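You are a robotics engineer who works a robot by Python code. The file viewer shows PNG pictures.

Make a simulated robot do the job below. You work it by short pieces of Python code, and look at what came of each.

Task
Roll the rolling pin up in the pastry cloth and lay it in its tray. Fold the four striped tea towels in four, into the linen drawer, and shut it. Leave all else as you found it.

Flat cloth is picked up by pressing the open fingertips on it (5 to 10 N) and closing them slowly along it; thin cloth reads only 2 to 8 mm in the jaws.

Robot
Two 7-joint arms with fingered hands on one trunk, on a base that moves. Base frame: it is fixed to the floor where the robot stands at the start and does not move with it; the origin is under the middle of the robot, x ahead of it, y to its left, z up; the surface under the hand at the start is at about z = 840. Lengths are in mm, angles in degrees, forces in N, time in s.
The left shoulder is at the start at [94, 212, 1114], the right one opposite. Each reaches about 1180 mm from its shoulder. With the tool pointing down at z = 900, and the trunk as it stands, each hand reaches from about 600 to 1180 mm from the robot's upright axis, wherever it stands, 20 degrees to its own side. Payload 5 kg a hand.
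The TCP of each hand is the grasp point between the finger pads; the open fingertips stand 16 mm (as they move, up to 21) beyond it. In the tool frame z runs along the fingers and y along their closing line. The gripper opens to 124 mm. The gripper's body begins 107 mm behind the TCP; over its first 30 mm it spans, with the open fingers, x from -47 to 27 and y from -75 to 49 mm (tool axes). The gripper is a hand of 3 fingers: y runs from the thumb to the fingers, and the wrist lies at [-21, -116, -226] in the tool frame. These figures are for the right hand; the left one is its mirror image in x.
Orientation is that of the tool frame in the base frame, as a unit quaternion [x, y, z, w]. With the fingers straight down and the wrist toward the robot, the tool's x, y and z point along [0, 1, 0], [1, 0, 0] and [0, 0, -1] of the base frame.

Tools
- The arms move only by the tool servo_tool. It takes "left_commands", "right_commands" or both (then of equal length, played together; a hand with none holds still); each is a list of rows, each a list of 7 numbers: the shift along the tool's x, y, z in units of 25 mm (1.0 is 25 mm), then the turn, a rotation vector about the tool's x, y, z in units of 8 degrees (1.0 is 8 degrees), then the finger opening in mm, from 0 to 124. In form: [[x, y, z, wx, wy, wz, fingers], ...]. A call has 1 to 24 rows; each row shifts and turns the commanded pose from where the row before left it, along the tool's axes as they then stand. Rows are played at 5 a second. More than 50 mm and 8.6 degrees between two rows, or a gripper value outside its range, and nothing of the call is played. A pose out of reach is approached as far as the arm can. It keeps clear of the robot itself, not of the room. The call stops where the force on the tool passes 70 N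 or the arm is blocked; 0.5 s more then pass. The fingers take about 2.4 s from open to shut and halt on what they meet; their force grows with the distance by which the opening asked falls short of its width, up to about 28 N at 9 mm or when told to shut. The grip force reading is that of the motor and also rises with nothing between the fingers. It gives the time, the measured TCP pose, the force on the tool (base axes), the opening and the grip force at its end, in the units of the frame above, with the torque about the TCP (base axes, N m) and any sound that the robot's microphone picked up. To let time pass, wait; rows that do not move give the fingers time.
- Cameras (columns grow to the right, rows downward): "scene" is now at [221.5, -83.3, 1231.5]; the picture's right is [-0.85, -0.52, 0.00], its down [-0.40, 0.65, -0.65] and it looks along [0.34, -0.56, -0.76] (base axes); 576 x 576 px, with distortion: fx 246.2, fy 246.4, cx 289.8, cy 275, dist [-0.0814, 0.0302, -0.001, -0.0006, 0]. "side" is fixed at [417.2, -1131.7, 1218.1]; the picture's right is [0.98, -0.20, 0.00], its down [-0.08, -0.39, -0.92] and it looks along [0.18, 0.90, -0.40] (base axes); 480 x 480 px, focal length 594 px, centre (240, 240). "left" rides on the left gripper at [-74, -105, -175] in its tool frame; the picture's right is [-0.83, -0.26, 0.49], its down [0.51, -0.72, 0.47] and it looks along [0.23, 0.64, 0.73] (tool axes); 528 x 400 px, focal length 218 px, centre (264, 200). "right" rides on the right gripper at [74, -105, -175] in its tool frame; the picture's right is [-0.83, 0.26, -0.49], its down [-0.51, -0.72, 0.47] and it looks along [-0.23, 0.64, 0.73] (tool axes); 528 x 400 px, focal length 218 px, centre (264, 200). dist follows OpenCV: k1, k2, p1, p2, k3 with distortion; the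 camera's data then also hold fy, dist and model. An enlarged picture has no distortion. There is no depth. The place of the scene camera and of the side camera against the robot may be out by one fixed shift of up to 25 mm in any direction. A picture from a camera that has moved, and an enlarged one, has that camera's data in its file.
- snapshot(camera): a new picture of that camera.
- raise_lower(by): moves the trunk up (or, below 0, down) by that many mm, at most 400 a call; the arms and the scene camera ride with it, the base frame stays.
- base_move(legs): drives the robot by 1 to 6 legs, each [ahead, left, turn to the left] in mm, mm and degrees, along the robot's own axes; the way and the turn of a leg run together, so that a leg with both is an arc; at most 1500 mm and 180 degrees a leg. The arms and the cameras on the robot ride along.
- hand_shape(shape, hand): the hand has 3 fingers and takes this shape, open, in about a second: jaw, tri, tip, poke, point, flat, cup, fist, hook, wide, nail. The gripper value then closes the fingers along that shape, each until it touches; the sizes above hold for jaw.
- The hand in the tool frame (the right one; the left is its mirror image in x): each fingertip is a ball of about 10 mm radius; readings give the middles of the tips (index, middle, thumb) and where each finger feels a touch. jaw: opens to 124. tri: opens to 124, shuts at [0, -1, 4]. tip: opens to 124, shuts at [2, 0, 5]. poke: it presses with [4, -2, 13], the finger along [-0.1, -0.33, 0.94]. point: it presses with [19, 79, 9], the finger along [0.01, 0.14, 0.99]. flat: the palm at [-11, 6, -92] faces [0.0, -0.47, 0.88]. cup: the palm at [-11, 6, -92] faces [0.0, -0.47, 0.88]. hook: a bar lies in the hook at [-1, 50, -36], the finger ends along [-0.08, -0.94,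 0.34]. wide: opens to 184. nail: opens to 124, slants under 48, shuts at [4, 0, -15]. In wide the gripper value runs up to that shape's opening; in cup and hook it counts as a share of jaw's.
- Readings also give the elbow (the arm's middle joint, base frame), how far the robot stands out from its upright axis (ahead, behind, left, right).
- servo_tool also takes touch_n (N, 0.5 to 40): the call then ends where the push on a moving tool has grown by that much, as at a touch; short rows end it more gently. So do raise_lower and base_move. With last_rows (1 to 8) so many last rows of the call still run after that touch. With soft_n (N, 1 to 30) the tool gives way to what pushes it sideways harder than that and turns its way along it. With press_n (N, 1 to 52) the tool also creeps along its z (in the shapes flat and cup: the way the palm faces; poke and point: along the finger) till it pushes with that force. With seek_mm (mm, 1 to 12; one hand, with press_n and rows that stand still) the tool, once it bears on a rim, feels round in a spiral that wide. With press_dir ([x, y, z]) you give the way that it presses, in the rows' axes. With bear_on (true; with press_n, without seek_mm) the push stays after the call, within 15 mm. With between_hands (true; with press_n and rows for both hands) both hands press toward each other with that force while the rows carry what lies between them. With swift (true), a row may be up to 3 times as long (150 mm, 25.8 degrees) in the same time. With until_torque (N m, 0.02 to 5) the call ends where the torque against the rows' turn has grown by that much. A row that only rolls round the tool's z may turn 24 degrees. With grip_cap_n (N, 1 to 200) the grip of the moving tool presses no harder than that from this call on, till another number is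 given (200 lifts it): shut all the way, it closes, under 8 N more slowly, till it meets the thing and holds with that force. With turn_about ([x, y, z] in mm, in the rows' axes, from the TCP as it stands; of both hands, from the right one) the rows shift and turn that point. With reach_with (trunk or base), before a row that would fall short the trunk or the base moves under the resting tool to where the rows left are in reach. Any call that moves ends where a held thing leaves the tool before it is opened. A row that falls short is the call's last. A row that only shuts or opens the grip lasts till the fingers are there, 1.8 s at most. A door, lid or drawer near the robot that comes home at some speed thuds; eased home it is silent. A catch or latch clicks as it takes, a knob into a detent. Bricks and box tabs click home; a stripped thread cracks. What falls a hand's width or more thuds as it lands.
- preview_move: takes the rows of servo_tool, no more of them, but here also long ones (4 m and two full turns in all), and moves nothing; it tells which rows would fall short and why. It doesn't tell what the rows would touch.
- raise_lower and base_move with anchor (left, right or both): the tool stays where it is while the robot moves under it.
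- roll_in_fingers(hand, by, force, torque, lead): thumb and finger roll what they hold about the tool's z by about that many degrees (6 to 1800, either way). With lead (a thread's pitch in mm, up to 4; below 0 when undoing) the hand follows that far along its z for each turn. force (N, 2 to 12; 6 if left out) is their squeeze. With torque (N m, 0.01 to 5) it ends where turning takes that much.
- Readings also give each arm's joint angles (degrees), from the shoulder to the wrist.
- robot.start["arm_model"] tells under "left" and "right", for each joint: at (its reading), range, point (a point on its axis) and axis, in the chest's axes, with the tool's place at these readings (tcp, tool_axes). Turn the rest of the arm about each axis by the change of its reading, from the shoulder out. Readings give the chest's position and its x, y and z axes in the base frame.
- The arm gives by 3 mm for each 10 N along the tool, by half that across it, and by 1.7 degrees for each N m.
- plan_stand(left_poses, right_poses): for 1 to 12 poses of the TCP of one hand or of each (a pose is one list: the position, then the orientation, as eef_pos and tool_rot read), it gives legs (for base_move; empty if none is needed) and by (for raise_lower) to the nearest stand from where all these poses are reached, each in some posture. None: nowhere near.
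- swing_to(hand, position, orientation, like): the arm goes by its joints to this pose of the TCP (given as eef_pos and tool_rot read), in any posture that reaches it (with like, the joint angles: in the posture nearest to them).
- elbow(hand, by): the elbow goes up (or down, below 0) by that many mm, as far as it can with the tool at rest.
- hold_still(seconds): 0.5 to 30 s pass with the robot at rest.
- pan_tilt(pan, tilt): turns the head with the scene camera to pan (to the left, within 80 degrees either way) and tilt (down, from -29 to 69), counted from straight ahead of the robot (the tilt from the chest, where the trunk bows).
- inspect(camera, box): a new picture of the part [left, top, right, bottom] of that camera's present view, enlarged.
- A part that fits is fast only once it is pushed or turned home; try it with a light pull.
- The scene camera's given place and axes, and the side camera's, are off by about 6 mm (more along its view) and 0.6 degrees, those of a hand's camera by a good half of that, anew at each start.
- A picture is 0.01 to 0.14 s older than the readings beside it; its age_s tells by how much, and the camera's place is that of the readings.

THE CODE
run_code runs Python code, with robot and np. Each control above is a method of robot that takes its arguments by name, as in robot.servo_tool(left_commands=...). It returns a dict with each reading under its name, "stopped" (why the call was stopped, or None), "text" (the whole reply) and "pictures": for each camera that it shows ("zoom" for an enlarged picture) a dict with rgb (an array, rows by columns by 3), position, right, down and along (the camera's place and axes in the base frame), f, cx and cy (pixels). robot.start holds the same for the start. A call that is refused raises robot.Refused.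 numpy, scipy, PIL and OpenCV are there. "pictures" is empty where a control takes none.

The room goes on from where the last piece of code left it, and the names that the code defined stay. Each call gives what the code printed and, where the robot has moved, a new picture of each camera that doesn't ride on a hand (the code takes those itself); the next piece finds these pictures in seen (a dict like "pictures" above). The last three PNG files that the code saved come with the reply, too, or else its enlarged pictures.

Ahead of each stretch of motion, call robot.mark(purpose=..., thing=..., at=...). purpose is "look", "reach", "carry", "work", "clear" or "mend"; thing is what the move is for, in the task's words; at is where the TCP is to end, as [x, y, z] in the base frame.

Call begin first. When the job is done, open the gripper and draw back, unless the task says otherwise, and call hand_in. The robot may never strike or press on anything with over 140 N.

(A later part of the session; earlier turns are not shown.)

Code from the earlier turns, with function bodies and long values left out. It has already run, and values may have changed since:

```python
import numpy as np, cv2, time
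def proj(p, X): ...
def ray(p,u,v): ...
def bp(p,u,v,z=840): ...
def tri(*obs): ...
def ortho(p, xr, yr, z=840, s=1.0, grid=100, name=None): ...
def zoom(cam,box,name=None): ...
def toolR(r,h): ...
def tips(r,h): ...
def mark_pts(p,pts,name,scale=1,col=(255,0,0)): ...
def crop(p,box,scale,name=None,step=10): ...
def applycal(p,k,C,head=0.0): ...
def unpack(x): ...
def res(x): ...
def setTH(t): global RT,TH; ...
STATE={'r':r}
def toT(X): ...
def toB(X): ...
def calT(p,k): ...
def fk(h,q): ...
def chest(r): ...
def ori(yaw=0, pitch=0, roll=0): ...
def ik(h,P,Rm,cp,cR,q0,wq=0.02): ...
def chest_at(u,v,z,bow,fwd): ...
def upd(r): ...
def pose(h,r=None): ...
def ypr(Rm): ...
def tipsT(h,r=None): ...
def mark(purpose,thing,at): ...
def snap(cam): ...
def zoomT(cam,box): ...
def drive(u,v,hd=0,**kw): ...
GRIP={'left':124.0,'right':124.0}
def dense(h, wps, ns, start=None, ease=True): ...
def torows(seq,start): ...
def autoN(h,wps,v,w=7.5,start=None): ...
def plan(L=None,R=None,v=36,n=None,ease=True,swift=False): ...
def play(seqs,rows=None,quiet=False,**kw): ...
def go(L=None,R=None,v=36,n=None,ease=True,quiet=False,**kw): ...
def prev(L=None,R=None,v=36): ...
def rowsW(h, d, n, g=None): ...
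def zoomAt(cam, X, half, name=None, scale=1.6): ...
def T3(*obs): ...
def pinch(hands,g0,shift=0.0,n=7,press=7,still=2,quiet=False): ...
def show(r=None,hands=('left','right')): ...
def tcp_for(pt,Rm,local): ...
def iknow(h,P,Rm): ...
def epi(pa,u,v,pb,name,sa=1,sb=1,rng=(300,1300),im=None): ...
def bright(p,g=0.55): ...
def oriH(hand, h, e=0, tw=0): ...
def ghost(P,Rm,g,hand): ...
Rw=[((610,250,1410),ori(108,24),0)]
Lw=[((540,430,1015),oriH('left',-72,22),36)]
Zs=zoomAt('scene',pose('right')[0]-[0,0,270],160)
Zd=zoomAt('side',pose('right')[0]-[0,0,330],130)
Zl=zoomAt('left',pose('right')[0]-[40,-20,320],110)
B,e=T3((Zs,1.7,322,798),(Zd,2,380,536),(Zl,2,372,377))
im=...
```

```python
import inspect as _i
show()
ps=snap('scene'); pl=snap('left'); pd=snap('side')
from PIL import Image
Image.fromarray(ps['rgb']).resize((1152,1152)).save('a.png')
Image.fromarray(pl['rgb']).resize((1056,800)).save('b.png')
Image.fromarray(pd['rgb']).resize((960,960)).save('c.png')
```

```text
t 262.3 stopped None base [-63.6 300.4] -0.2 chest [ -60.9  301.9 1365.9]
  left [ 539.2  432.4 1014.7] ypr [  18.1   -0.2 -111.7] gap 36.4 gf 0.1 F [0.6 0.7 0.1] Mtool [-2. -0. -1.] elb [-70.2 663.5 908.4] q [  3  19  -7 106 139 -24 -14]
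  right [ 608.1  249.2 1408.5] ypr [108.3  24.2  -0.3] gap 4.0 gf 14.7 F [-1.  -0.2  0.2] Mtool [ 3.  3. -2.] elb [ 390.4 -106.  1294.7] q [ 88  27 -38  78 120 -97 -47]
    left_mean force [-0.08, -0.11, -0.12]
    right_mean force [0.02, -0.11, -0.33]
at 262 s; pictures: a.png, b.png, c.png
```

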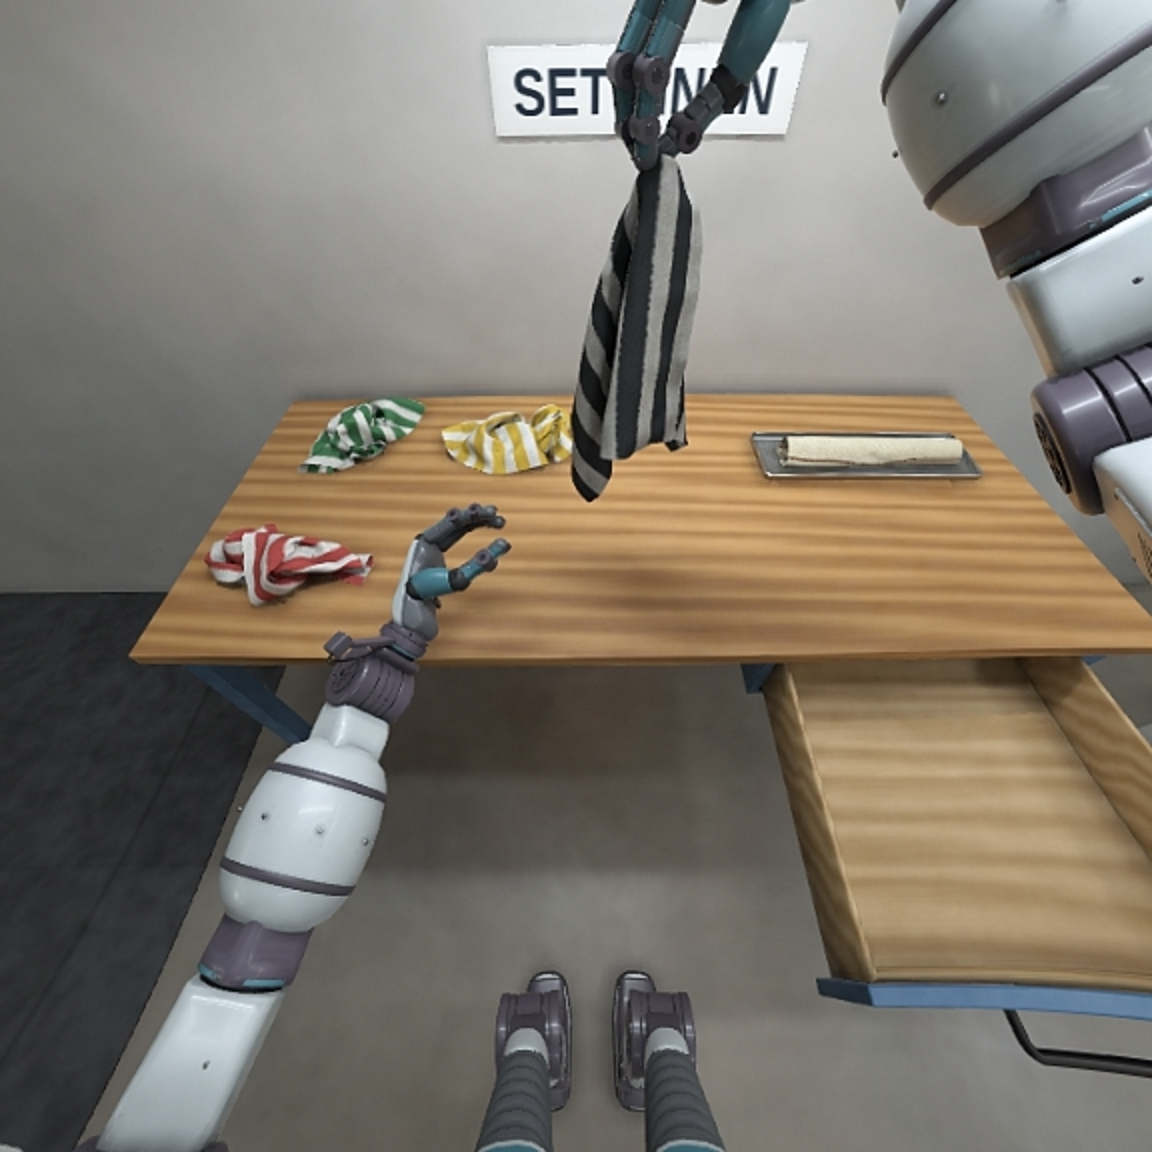

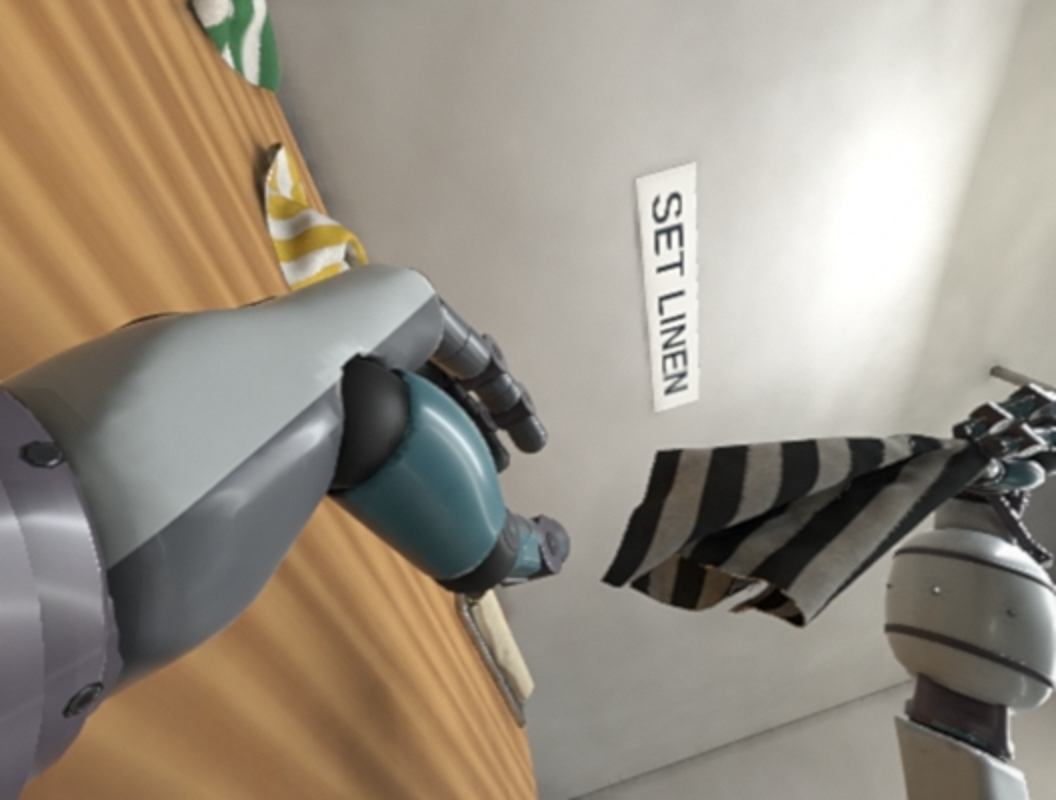

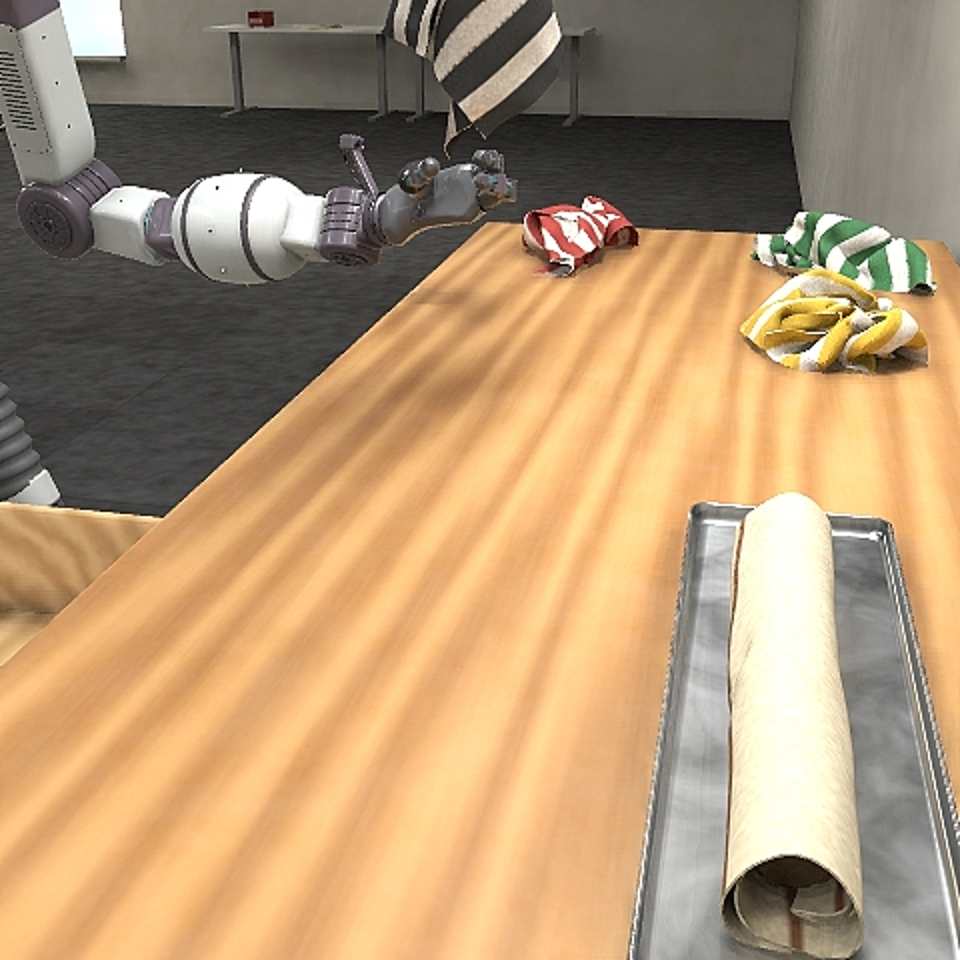

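```python
np.set_printoptions(precision=2,suppress=True)
for h in ['left','right']:
    for a in [(-72,22,0),(-90,30,0),(0,0,0)]:
        Rm=oriH(h,*a)
        M=Rm.as_matrix() if hasattr(Rm,'as_matrix') else Rm
        print(h,a,type(Rm).__name__,'x',M[:,0],'y',M[:,1],'z',M[:,2])
for a in [(0,0,0),(0,30,0),(90,0,0),(0,0,20)]:
    Rm=ori(*a); M=Rm.as_matrix() if hasattr(Rm,'as_matrix') else Rm
    print('ori',a,'x',M[:,0],'y',M[:,1],'z',M[:,2])
print(tipsT('left'))
print(ghost(np.array([566,308,1068.]),oriH('left',-80,25),34,'left'))
print(GRIP)
print(STATE['r']['text'][:3000])
z1=zoomAt('scene',np.array([566,308,1068.]),90,name='a.png')
z2=zoomAt('left',np.array([566,308,1068.]),90,name='b.png')
z3=zoomAt('side',np.array([566,308,1068.]),90,name='c.png')
```

```text
left (-72, 22, 0) ndarray x [ 0.12 -0.36 -0.93] y [0.95 0.31 0.  ] z [ 0.29 -0.88  0.37]
left (-90, 30, 0) ndarray x [ 0.   -0.5  -0.87] y [1. 0. 0.] z [ 0.   -0.87  0.5 ]
left (0, 0, 0) ndarray x [ 0.  0. -1.] y [0. 1. 0.] z [1. 0. 0.]
right (-72, 22, 0) ndarray x [-0.12  0.36  0.93] y [-0.95 -0.31  0.  ] z [ 0.29 -0.88  0.37]
right (-90, 30, 0) ndarray x [-0.    0.5   0.87] y [-1. -0.  0.] z [ 0.   -0.87  0.5 ]
right (0, 0, 0) ndarray x [0. 0. 1.] y [ 0. -1.  0.] z [1. 0. 0.]
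ori (0, 0, 0) x [0. 1. 0.] y [1. 0. 0.] z [ 0.  0. -1.]
ori (0, 30, 0) x [0. 1. 0.] y [0.87 0.   0.5 ] z [ 0.5   0.   -0.87]
ori (90, 0, 0) x [-1.  0.  0.] y [0. 1. 0.] z [ 0.  0. -1.]
ori (0, 0, 20) x [0.   0.94 0.34] y [1. 0. 0.] z [ 0.    0.34 -0.94]
[[ 564.37  438.98 1024.73]
 [ 569.2   430.78 1002.16]
 [ 512.96  420.46 1016.26]]
[array([ 592.79,  311.56, 1077.36]), array([ 594.55,  301.57, 1055.61]), array([ 539.88,  300.63, 1069.27]), array([ 566.63,  304.43, 1069.69])]
{'left': 36.0, 'right': 0.0}
t: 262.3
left_eef_pos: [668.5, 175.7, 1014.7]
left_tool_rot: [-0.416, -0.377, 0.615, -0.554]
left_wrist_force: [0.8, 0.4, 0.1]
left_mean force: [-0.08, -0.11, -0.12]
left_moment: [0.0, 0.02, 0.01]
left_finger_gap: 36.4
left_gripper_force: 0.1
left_shape: jaw
left_fingertips: [[-8.8, 25.9, 5.2], [15.6, 28.0, 5.5], [-0.2, -28.7, 3.5]]
left_joint angles: [3.1, 19.0, -6.8, 105.9, 139.4, -24.2, -13.8]
left_elbow: [205.7, 634.7, 908.4]
right_eef_pos: [656.9, -19.7, 1408.5]
right_tool_rot: [0.049, 0.977, 0.209, 0.013]
right_wrist_force: [-1.0, 0.2, 0.2]
right_mean force: [0.02, -0.11, -0.33]
right_moment: [-0.03, 0.02, 0.03]
right_finger_gap: 4.0
right_gripper_force: 14.7
right_shape: jaw
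right_fingertips: [[8.3, 11.6, 4.5], [-14.6, 5.7, 2.0], [-1.4, -4.0, 0.8]]
right_joint angles: [88.3, 26.8, -37.9, 77.9, 120.5, -96.6, -47.3]
right_elbow: [313.5, -255.6, 1294.7]
trunk travel left (down, up): [-545.0, 19.0]
robot x, y, heading: [64.1, 300.3, -24.2]
stands out: [816.0, 260.0, 441.0, 503.0]
chest position: [67.2, 300.6, 1365.9]
chest axes: [[0.8959, -0.3999, -0.1937], [0.4076, 0.9132, 0.0], [0.1769, -0.079, 0.9811]]
head pan, tilt: [0.0, 50.0]
at 262 s; pictures: a.png, b.png, c.png
```

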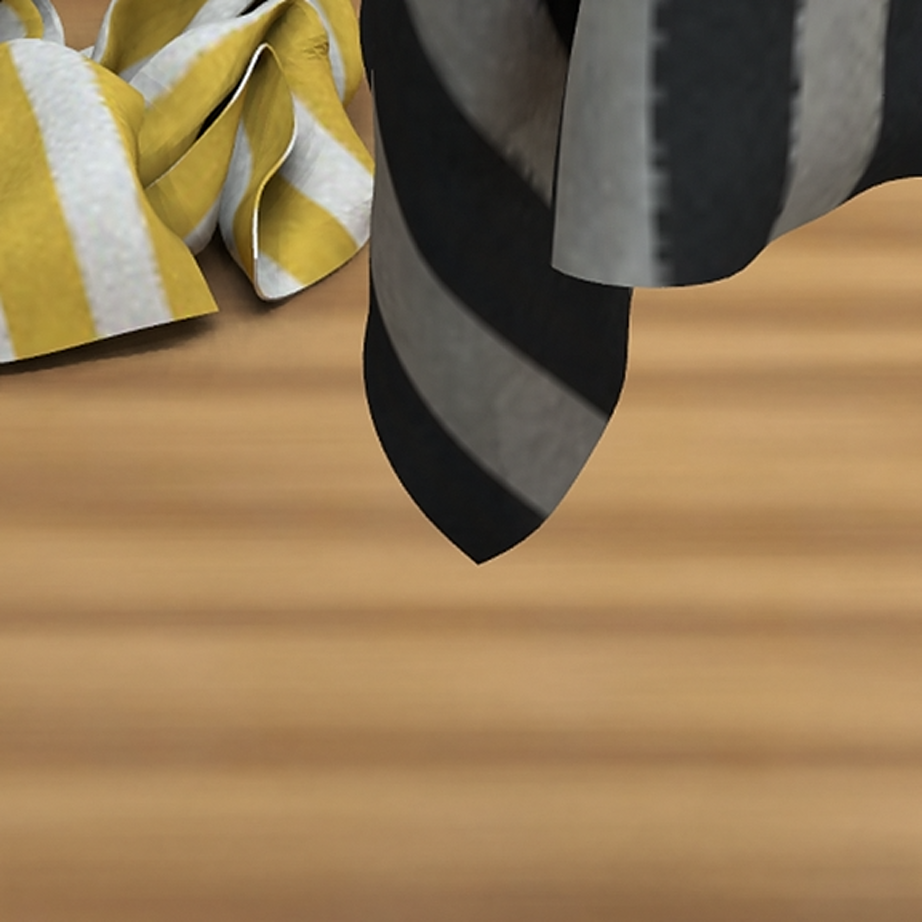

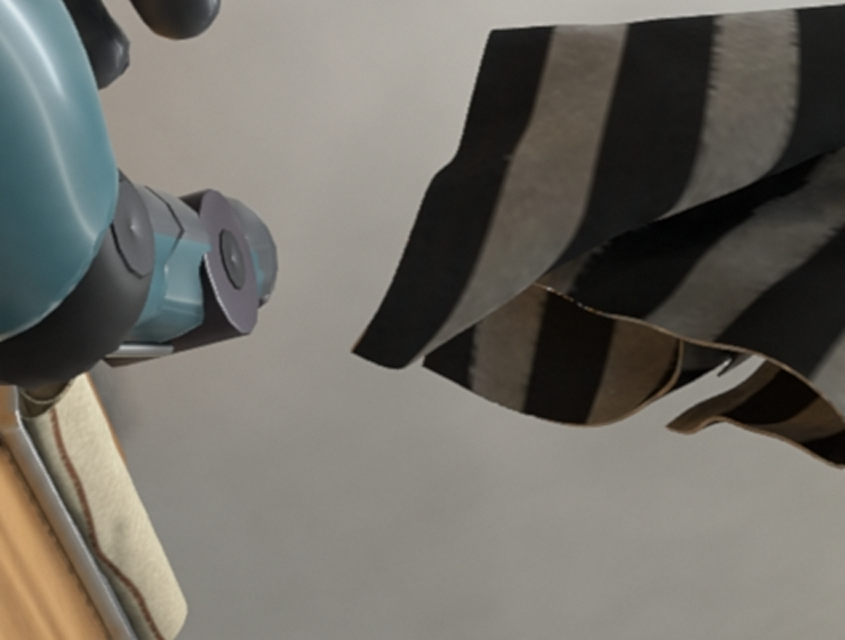

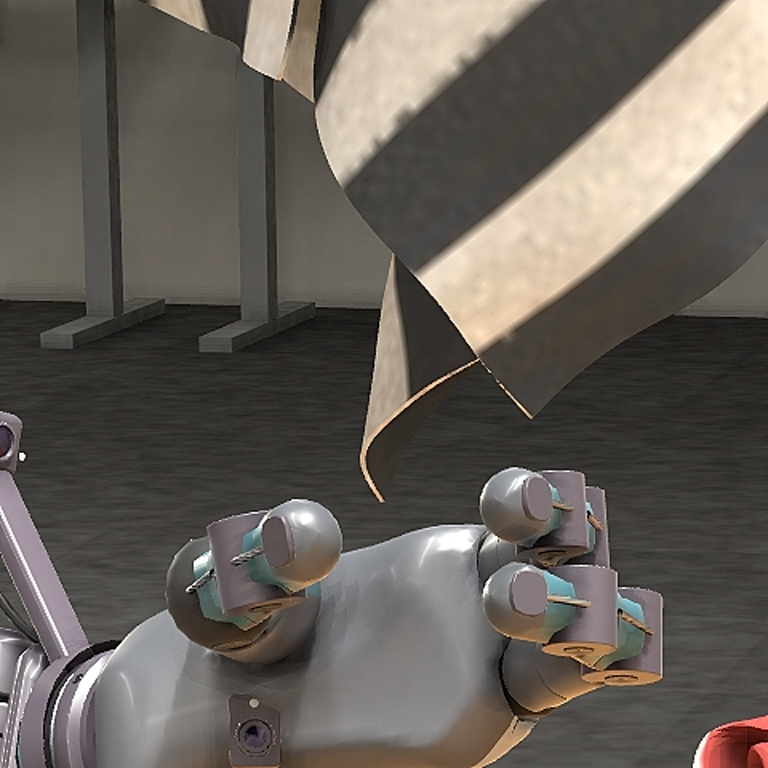

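```python
L=[(np.array([560,362,1020.]),oriH('left',-82,29),36),(np.array([565,324,1040.]),oriH('left',-87,33),36),(np.array([565,309,1069.]),oriH('left',-88,34),36)]
print(prev(L=L))
mark('mend','black tea towel corner',[565,309,1069])
r=go(L=L,n=[3,3,4])
z1=zoomAt('scene',np.array([566,308,1068.]),90,name='a.png')
z2=zoomAt('left',np.array([566,308,1068.]),90,name='b.png')
z3=zoomAt('side',np.array([566,308,1068.]),90,name='c.png')
print(tipsT('left'))
```

```text
every row is in reach
None
t 264.7 stopped None base [-63.54 300.32] -0.2 chest [ -60.78  301.99 1365.6 ]
  left [ 565.75  307.72 1070.2 ] ypr [   2.05   -0.04 -124.  ] gap 36.4 gf 0.1 F [-0.2   1.44  0.4 ] Mtool [-0.  4.  1.] elb [ 20.11 600.71 891.9 ] q [ 14  12 -16  99 140 -32  -6]
[[ 591.62  309.25 1080.39]
 [ 594.2   295.44 1060.32]
 [ 537.17  303.9  1072.34]]
at 265 s; pictures: scene, side, a.png, b.png, c.png
```

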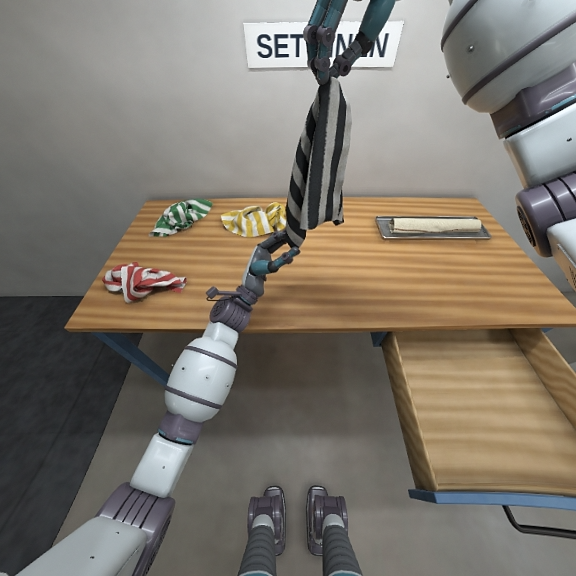

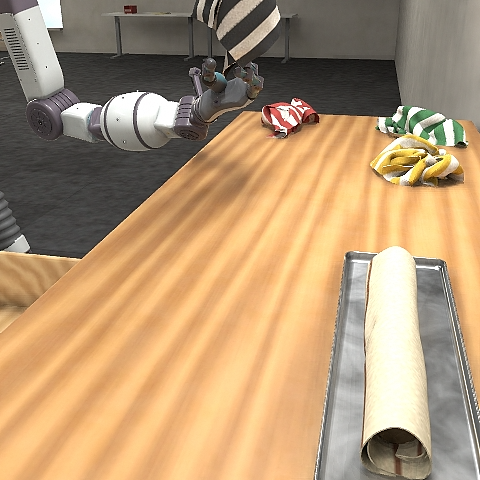

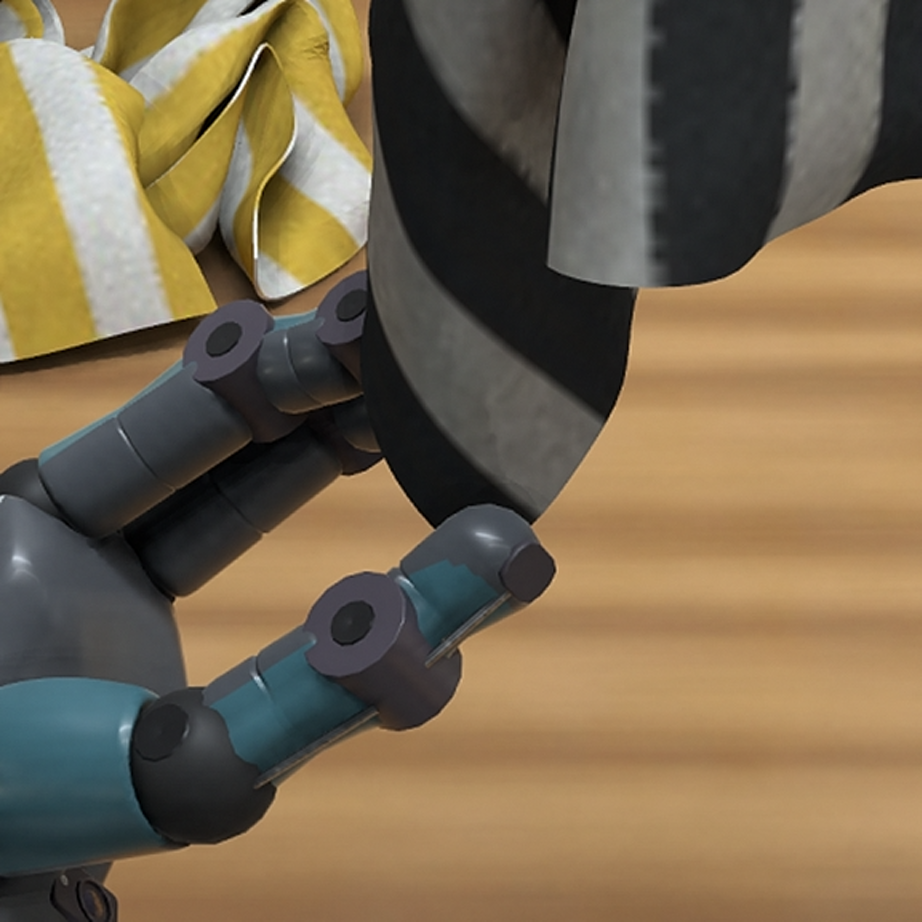

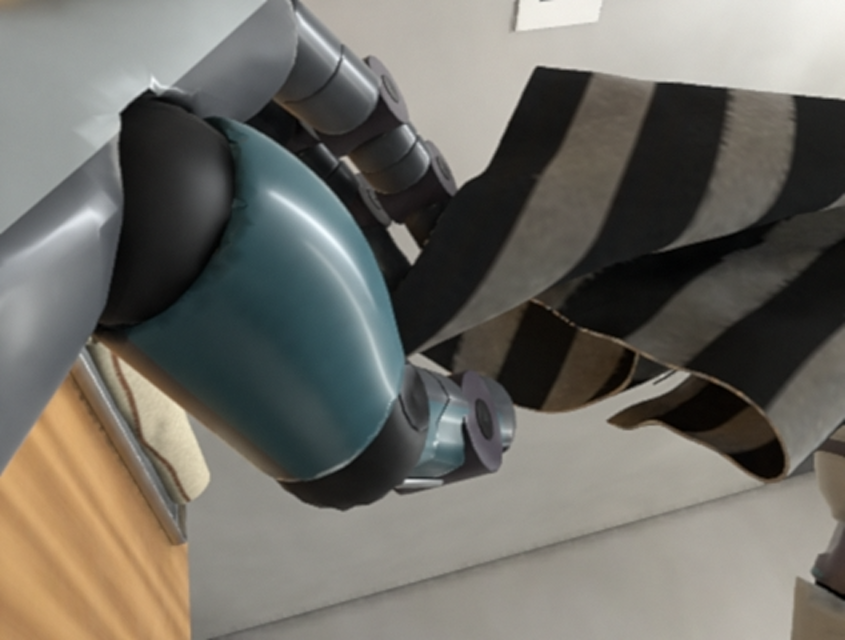

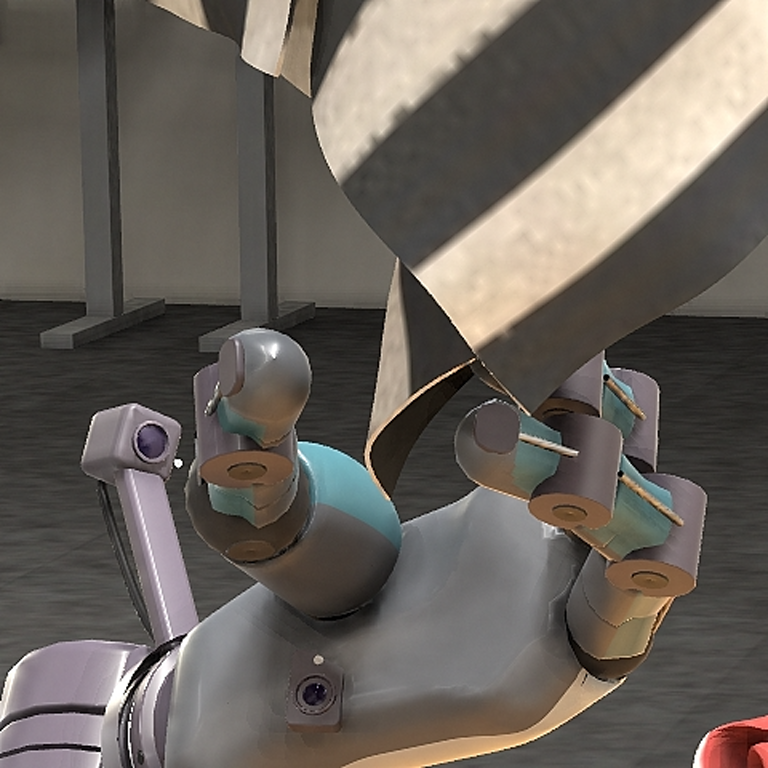

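```python
mark('mend','black tea towel corner',[565,309,1069])
r=upd(robot.servo_tool(left_commands=[[0,0,0,0,0,0,g] for g in (26,16,8,0,0,0)],grip_cap_n=15)); GRIP['left']=0.0
show()
z1=zoomAt('scene',np.array([566,308,1068.]),90,name='a.png')
z2=zoomAt('left',np.array([566,308,1068.]),90,name='b.png')
z3=zoomAt('side',np.array([566,308,1068.]),90,name='c.png')
print(tipsT('left'))
L=[(np.array([575,385,1135.]),oriH('left',-85,5),0),(np.array([600,465,1270.]),oriH('left',-65,-40),0),(np.array([640,470,1400.]),ori(0,35),0)]
print(prev(L=L))
for w in L: print(iknow('left',w[0],w[1]))
```

```text
t 269.2 stopped None base [-63.58 300.41] -0.2 chest [ -60.65  301.93 1365.6 ]
  left [ 565.8   307.85 1069.9 ] ypr [   2.05   -0.04 -124.  ] gap 0.1 gf 14.5 F [-0.76 -0.01 -0.1 ] Mtool [ 0. -5. -2.] elb [ 20.11 600.71 891.9 ] q [ 14  12 -16  99 140 -32  -6]
  right [ 607.95  249.33 1409.  ] ypr [108.32  24.16  -0.31] gap 4.0 gf 15.3 F [ 0.52  0.56 -0.4 ] Mtool [0. 2. 1.] elb [ 390.3 -109.3 1287.5] q [ 88  27 -38  78 120 -97 -47]
    left_mean force [-0.13, 0.02, -0.02]
    right_mean force [0.01, 0.05, -0.32]
[[ 570.78  308.84 1081.65]
 [ 567.58  294.48 1059.65]
 [ 556.73  304.26 1072.95]]
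every row is in reach
None
left [ 575.  385. 1135.] q [ 33.  52. -39. 115. 141.  -5.   6.] err 0.0 elbow [  98.  878. 1083.] wrist [ 440.  597. 1094.]
[ 32.6   52.36 -39.13 114.84 141.35  -4.67   5.53]
left [ 600.  465. 1270.] q [ 45.  30.  -7. 129.  40. -91.  77.] err 0.0 elbow [ 222.  746. 1034.] wrist [ 416.  585. 1399.]
[ 45.1   29.58  -6.86 128.71  39.92 -91.31  76.95]
left [ 640.  470. 1400.] q [ 69.  31. -25. 126.  21. -98.  37.] err 0.0 elbow [ 330.  747. 1166.] wrist [ 416.  491. 1518.]
[ 69.01  30.98 -24.91 125.93  20.59 -97.9   36.89]
at 271 s; pictures: scene, side, a.png, b.png, c.png
```

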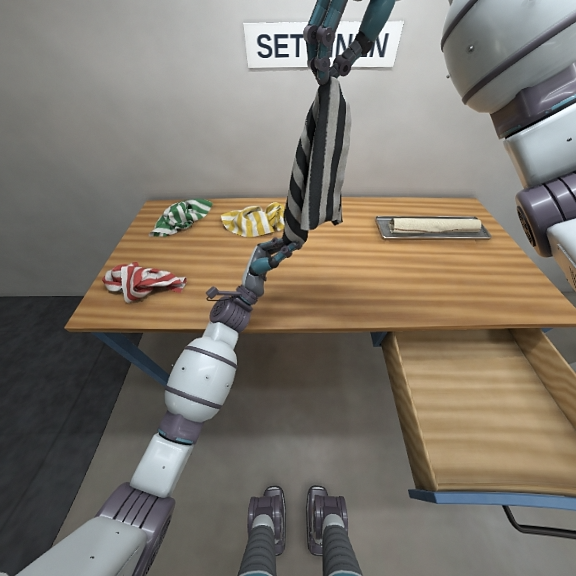

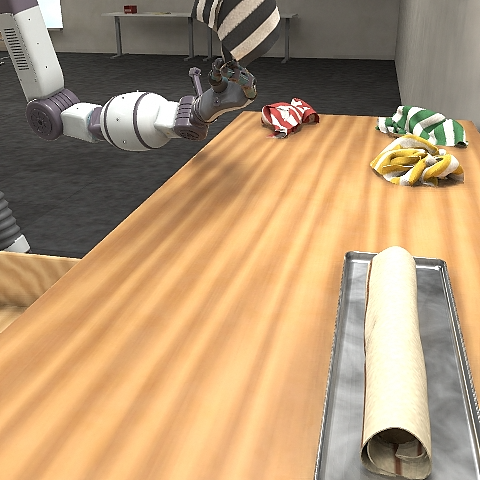

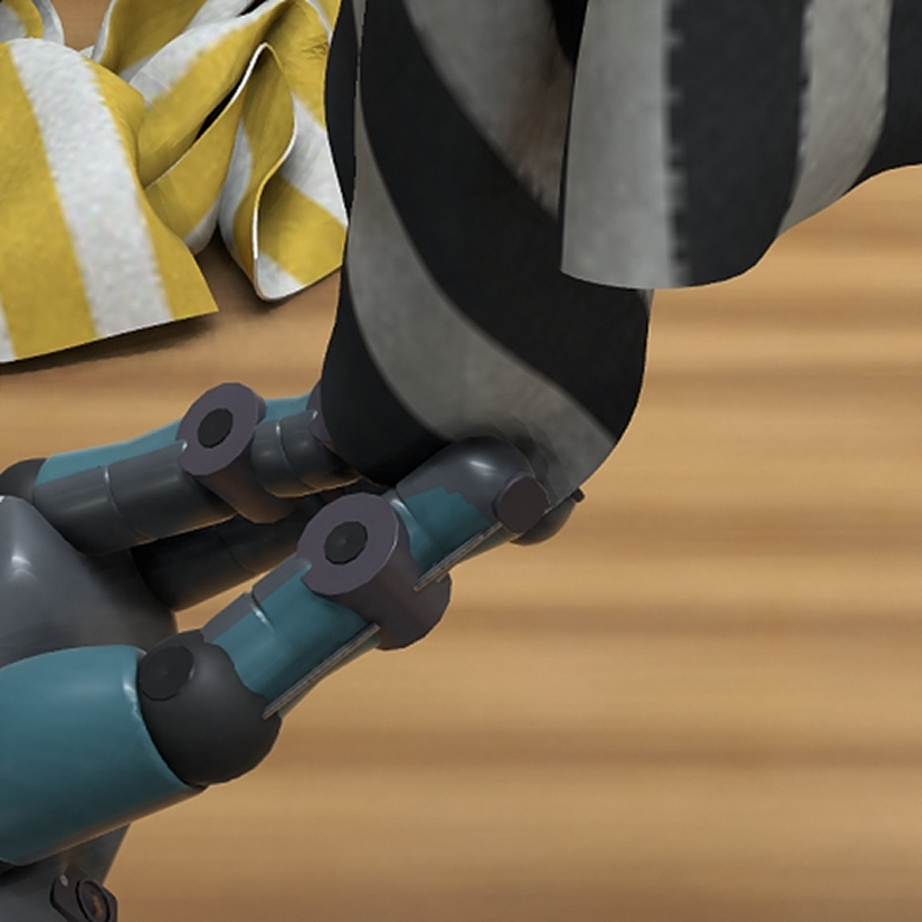

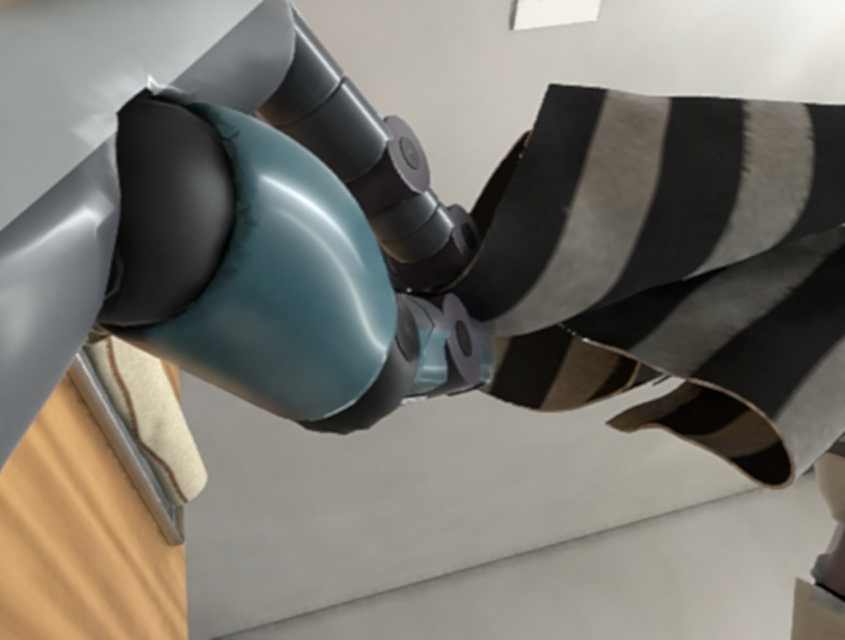

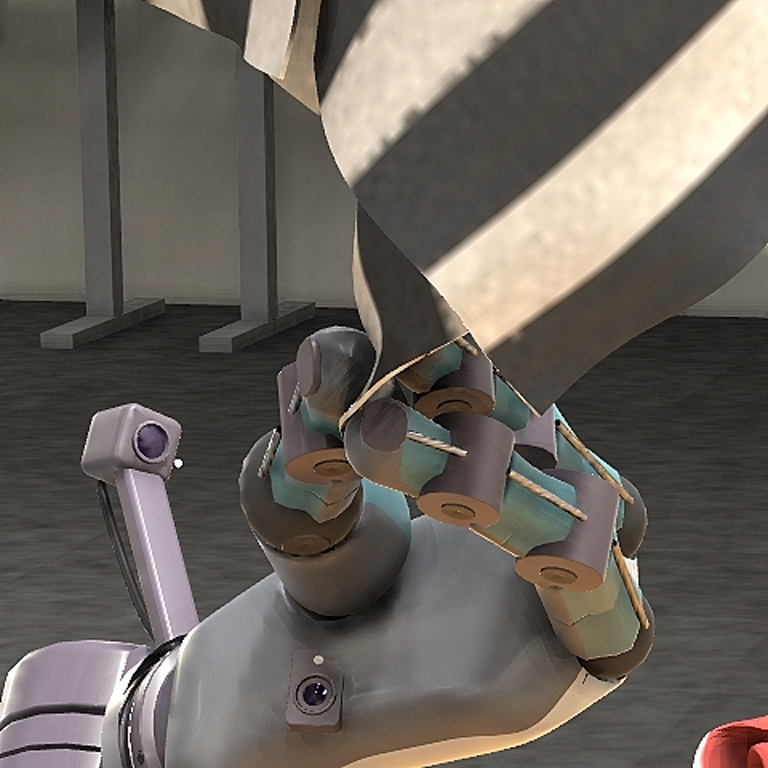

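```python
L=[(np.array([575,385,1135.]),oriH('left',-85,5),0),(np.array([600,455,1270.]),oriH('left',-65,-40),0),(np.array([650,450,1405.]),ori(0,40),0)]
R=[(np.array([608,249,1385.]),ori(104,24),0),(np.array([612,245,1320.]),ori(85,26),0),(np.array([620,262,1230.]),ori(60,30),0)]
print(prev(L=L,R=R))
mark('mend','black tea towel',[650,450,1405])
r=go(L=L,R=R,n=[5,8,8])
ps=snap('scene')
Image.fromarray(ps['rgb']).resize((1152,1152)).save('a.png')
```

```text
every row is in reach
None
t 280.4 stopped None base [-63.54 300.32] -0.2 chest [ -60.57  301.75 1365.7 ]
  left [ 650.26  451.3  1405.3 ] ypr [ 0.36 40.37 -0.27] gap 0.1 gf 14.7 F [-1.25  0.1  -0.2 ] Mtool [-2. -1.  2.] elb [ 303.91  832.15 1262.8 ] q [ 81  44 -46 127  23 -87  56]
  right [ 621.48  260.5  1231.7 ] ypr [59.83 29.74  0.12] gap 4.0 gf 15.0 F [-0.84  1.16 -0.2 ] Mtool [ 3. -0. -0.] elb [ 264.62 -220.64 1165.9 ] q [ 64  43 -40 112  81 -53  -8]
at 281 s; pictures: scene, side, a.png
```

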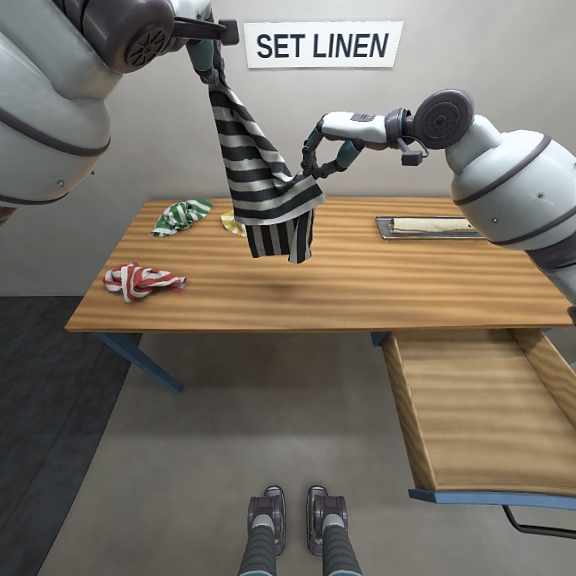

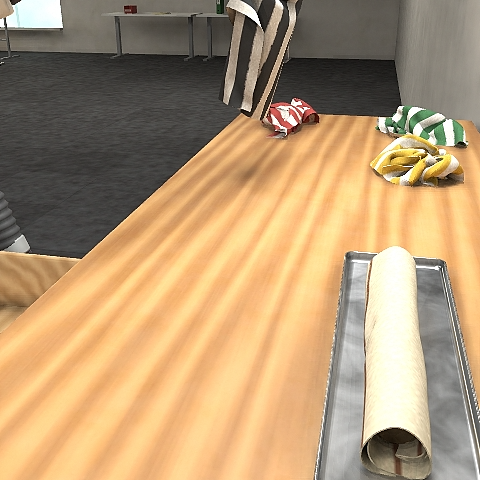

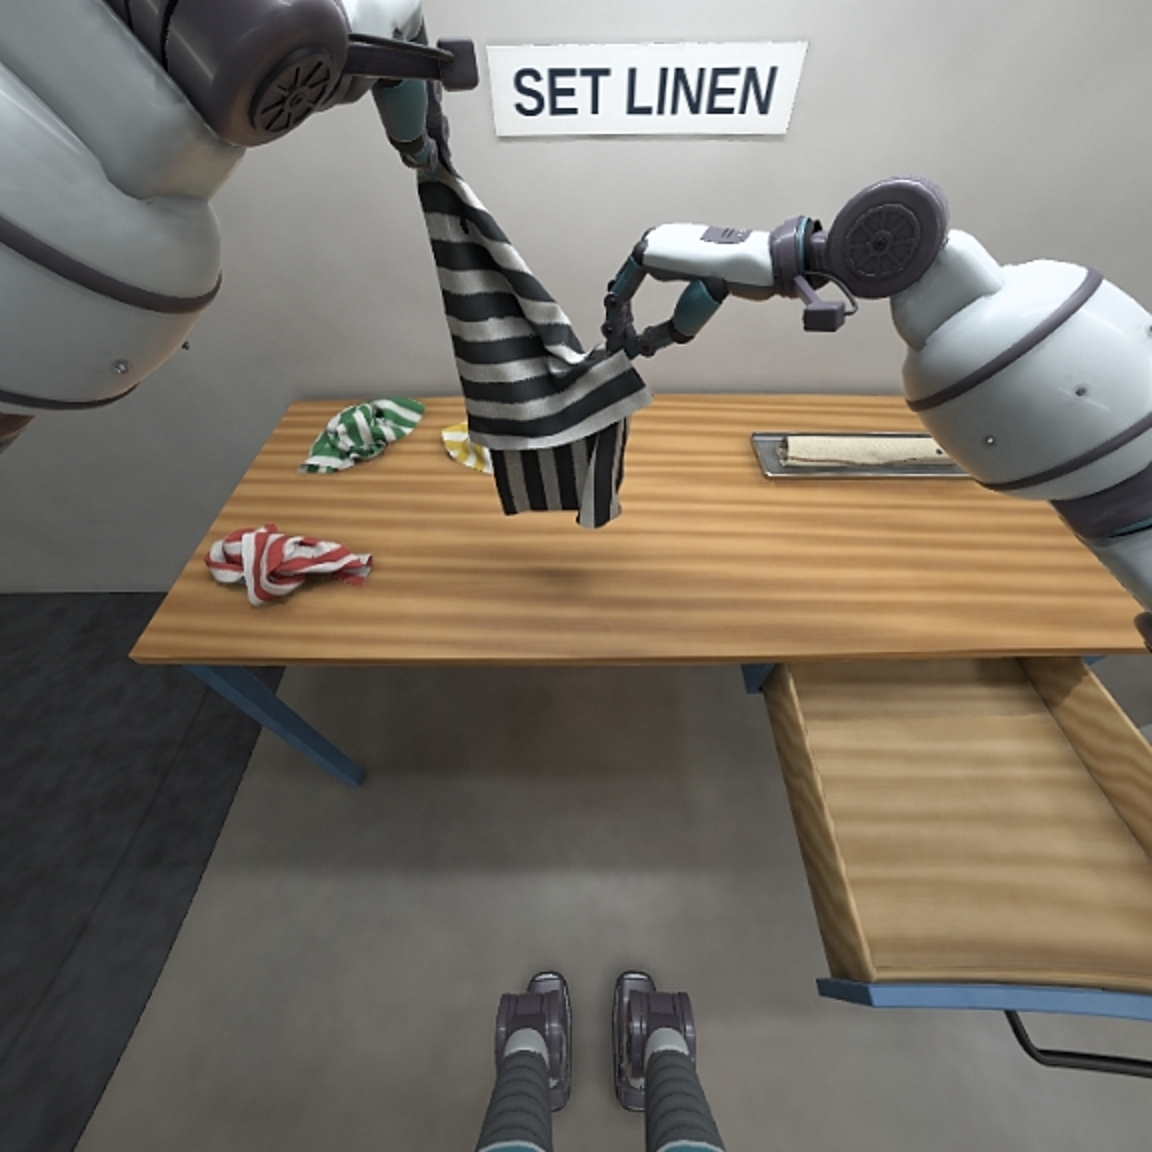

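```python
R=[(np.array([620,262,1230.]),ori(60,30),30),(np.array([612,235,1200.]),ori(52,34),36),(np.array([590,240,975.]),oriH('right',65,-5),36)]
print(prev(R=R))
mark('mend','black tea towel, second corner',[590,240,975])
r=go(R=R,n=[3,2,13])
r=upd(robot.hold_still(seconds=1.5))
ps=snap('scene'); pr=snap('right'); pd=snap('side')
Image.fromarray(ps['rgb']).resize((1152,1152)).save('a.png')
Image.fromarray(pr['rgb']).resize((1056,800)).save('b.png')
Image.fromarray(pd['rgb']).resize((960,960)).save('c.png')
```

```text
every row is in reach
None
t 288.0 stopped None base [-63.58 300.41] -0.2 chest [ -60.74  301.89 1365.8 ]
  right [591.82 241.06 974.5 ] ypr [-24.78   0.3   85.04] gap 32.2 gf 0.1 F [ 0.98  0.   -0.2 ] Mtool [2. 3. 2.] elb [-27.94 -31.16 900.8 ] q [  8  15 -12 110  50 -21  53]
at 290 s; pictures: scene, side, a.png, b.png, c.png
```

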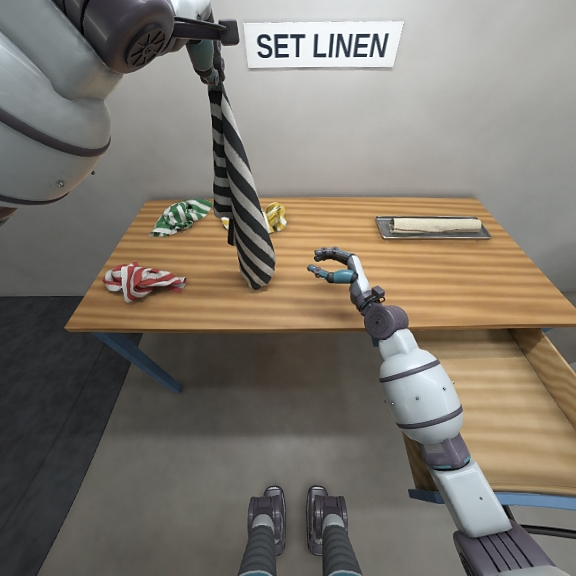

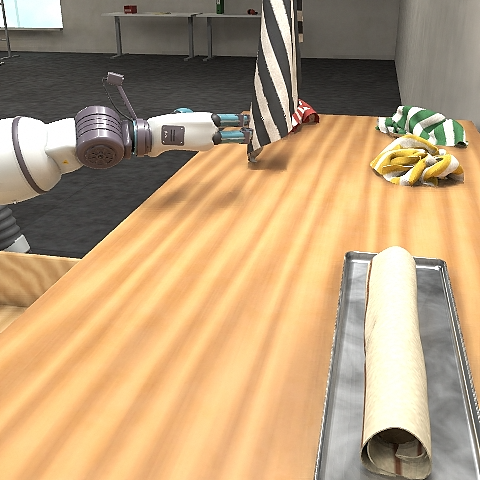

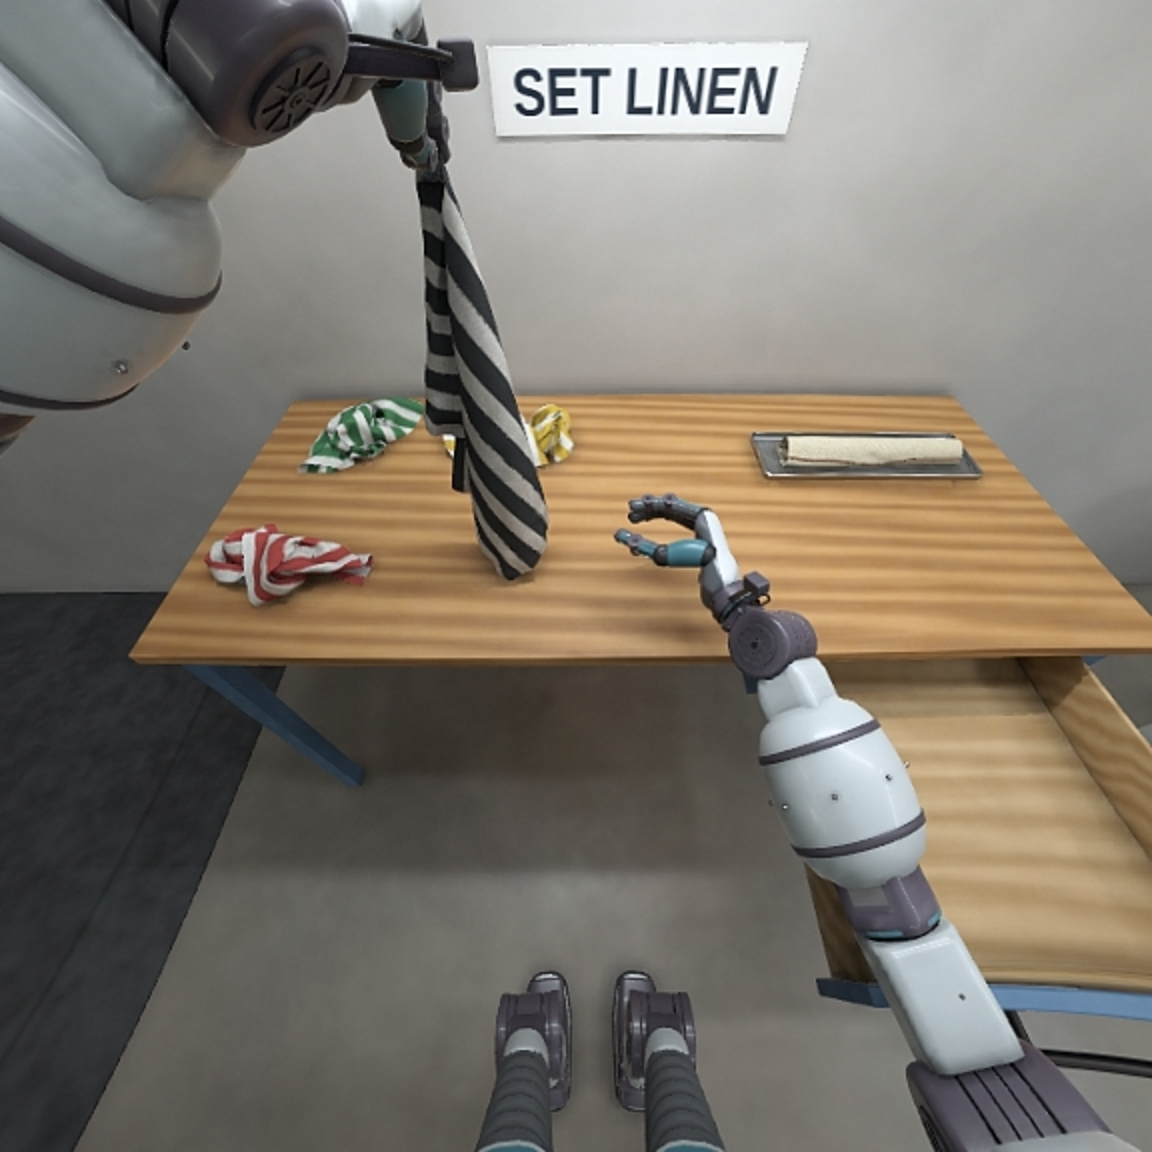

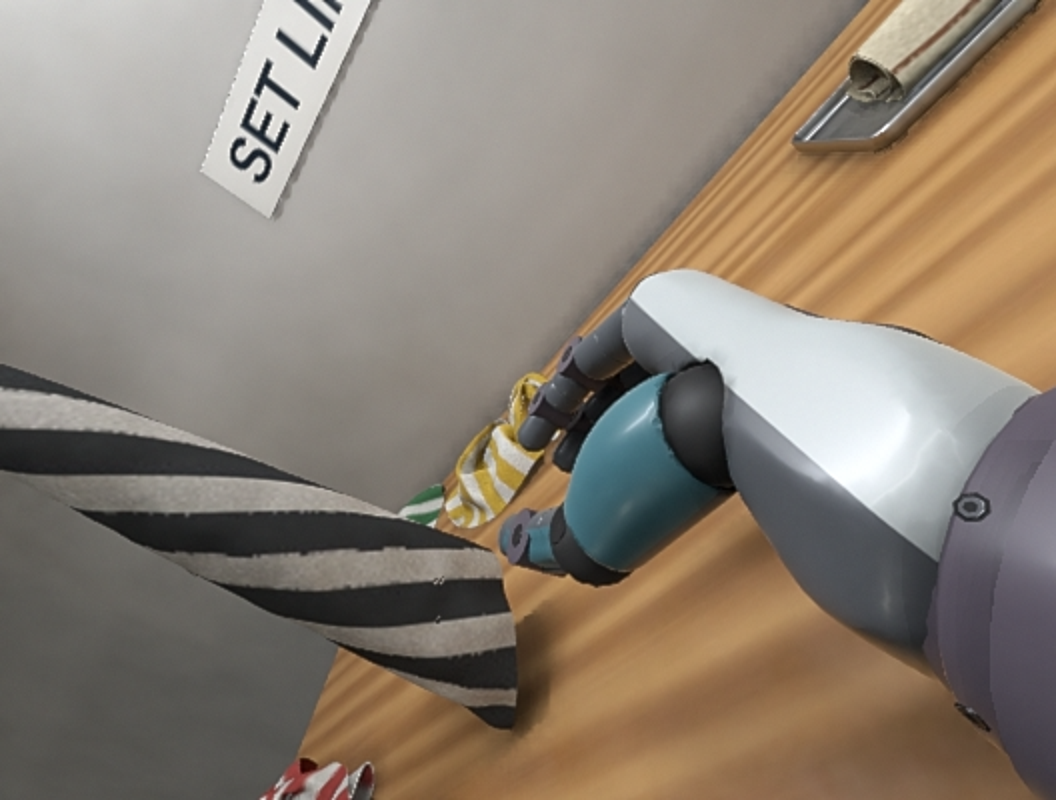

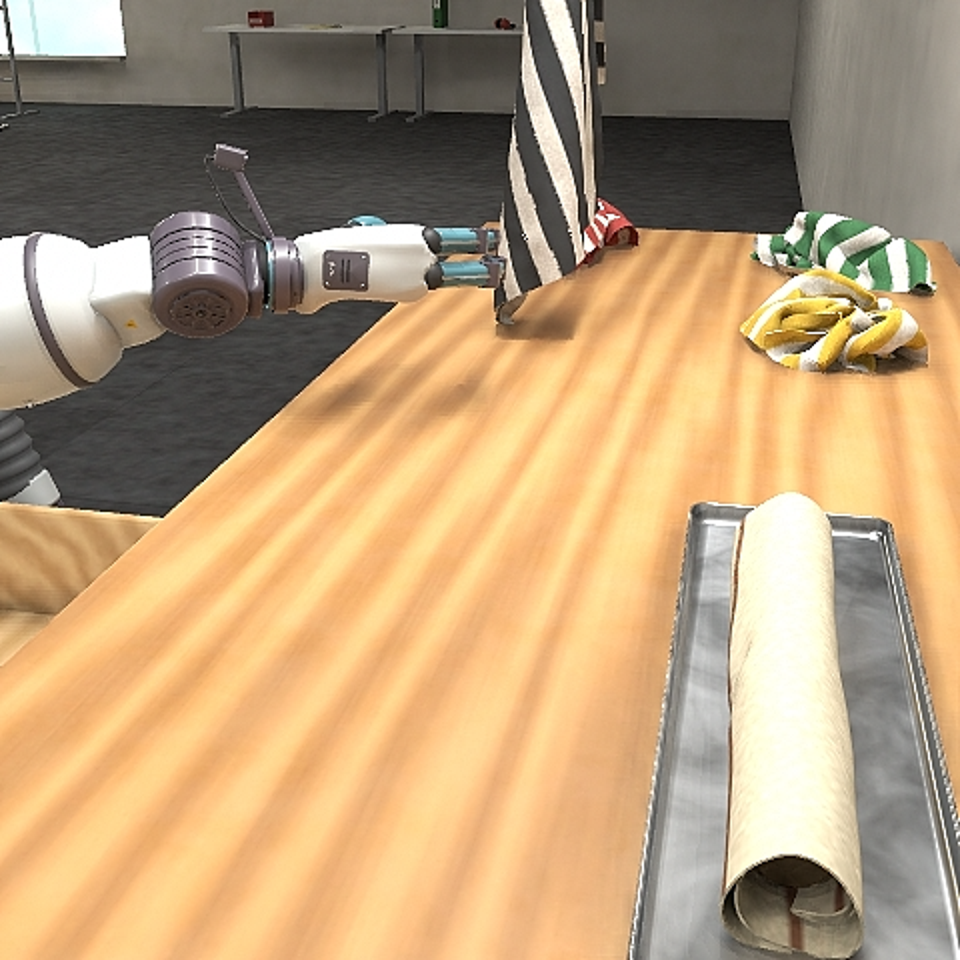

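```python
z1=zoomAt('scene',np.array([640,450,990.]),150,name='a.png')
z2=zoomAt('left',np.array([640,450,1000.]),130,name='b.png')
z3=zoomAt('side',np.array([640,450,990.]),150,name='c.png')
```

```text
Traceback (most recent call last):
  File "code86", line 2, in <module>
    z2=zoomAt('left',np.array([640,450,1000.]),130,name='b.png')
  File "code32", line 8, in zoomAt
    z=zoomT(cam,box)
  File "code11", line 26, in zoomT
    return calT(zoom(cam,box),cam)
                ~~~~^^^^^^^^^
  File "code4", line 4, in zoom
    r=robot.inspect(camera=cam,box=[int(b) for b in box]); p=r['pictures']['zoom']
Refused: 407 is not a number from 0 to 400
at 291 s; pictures: a.png
```

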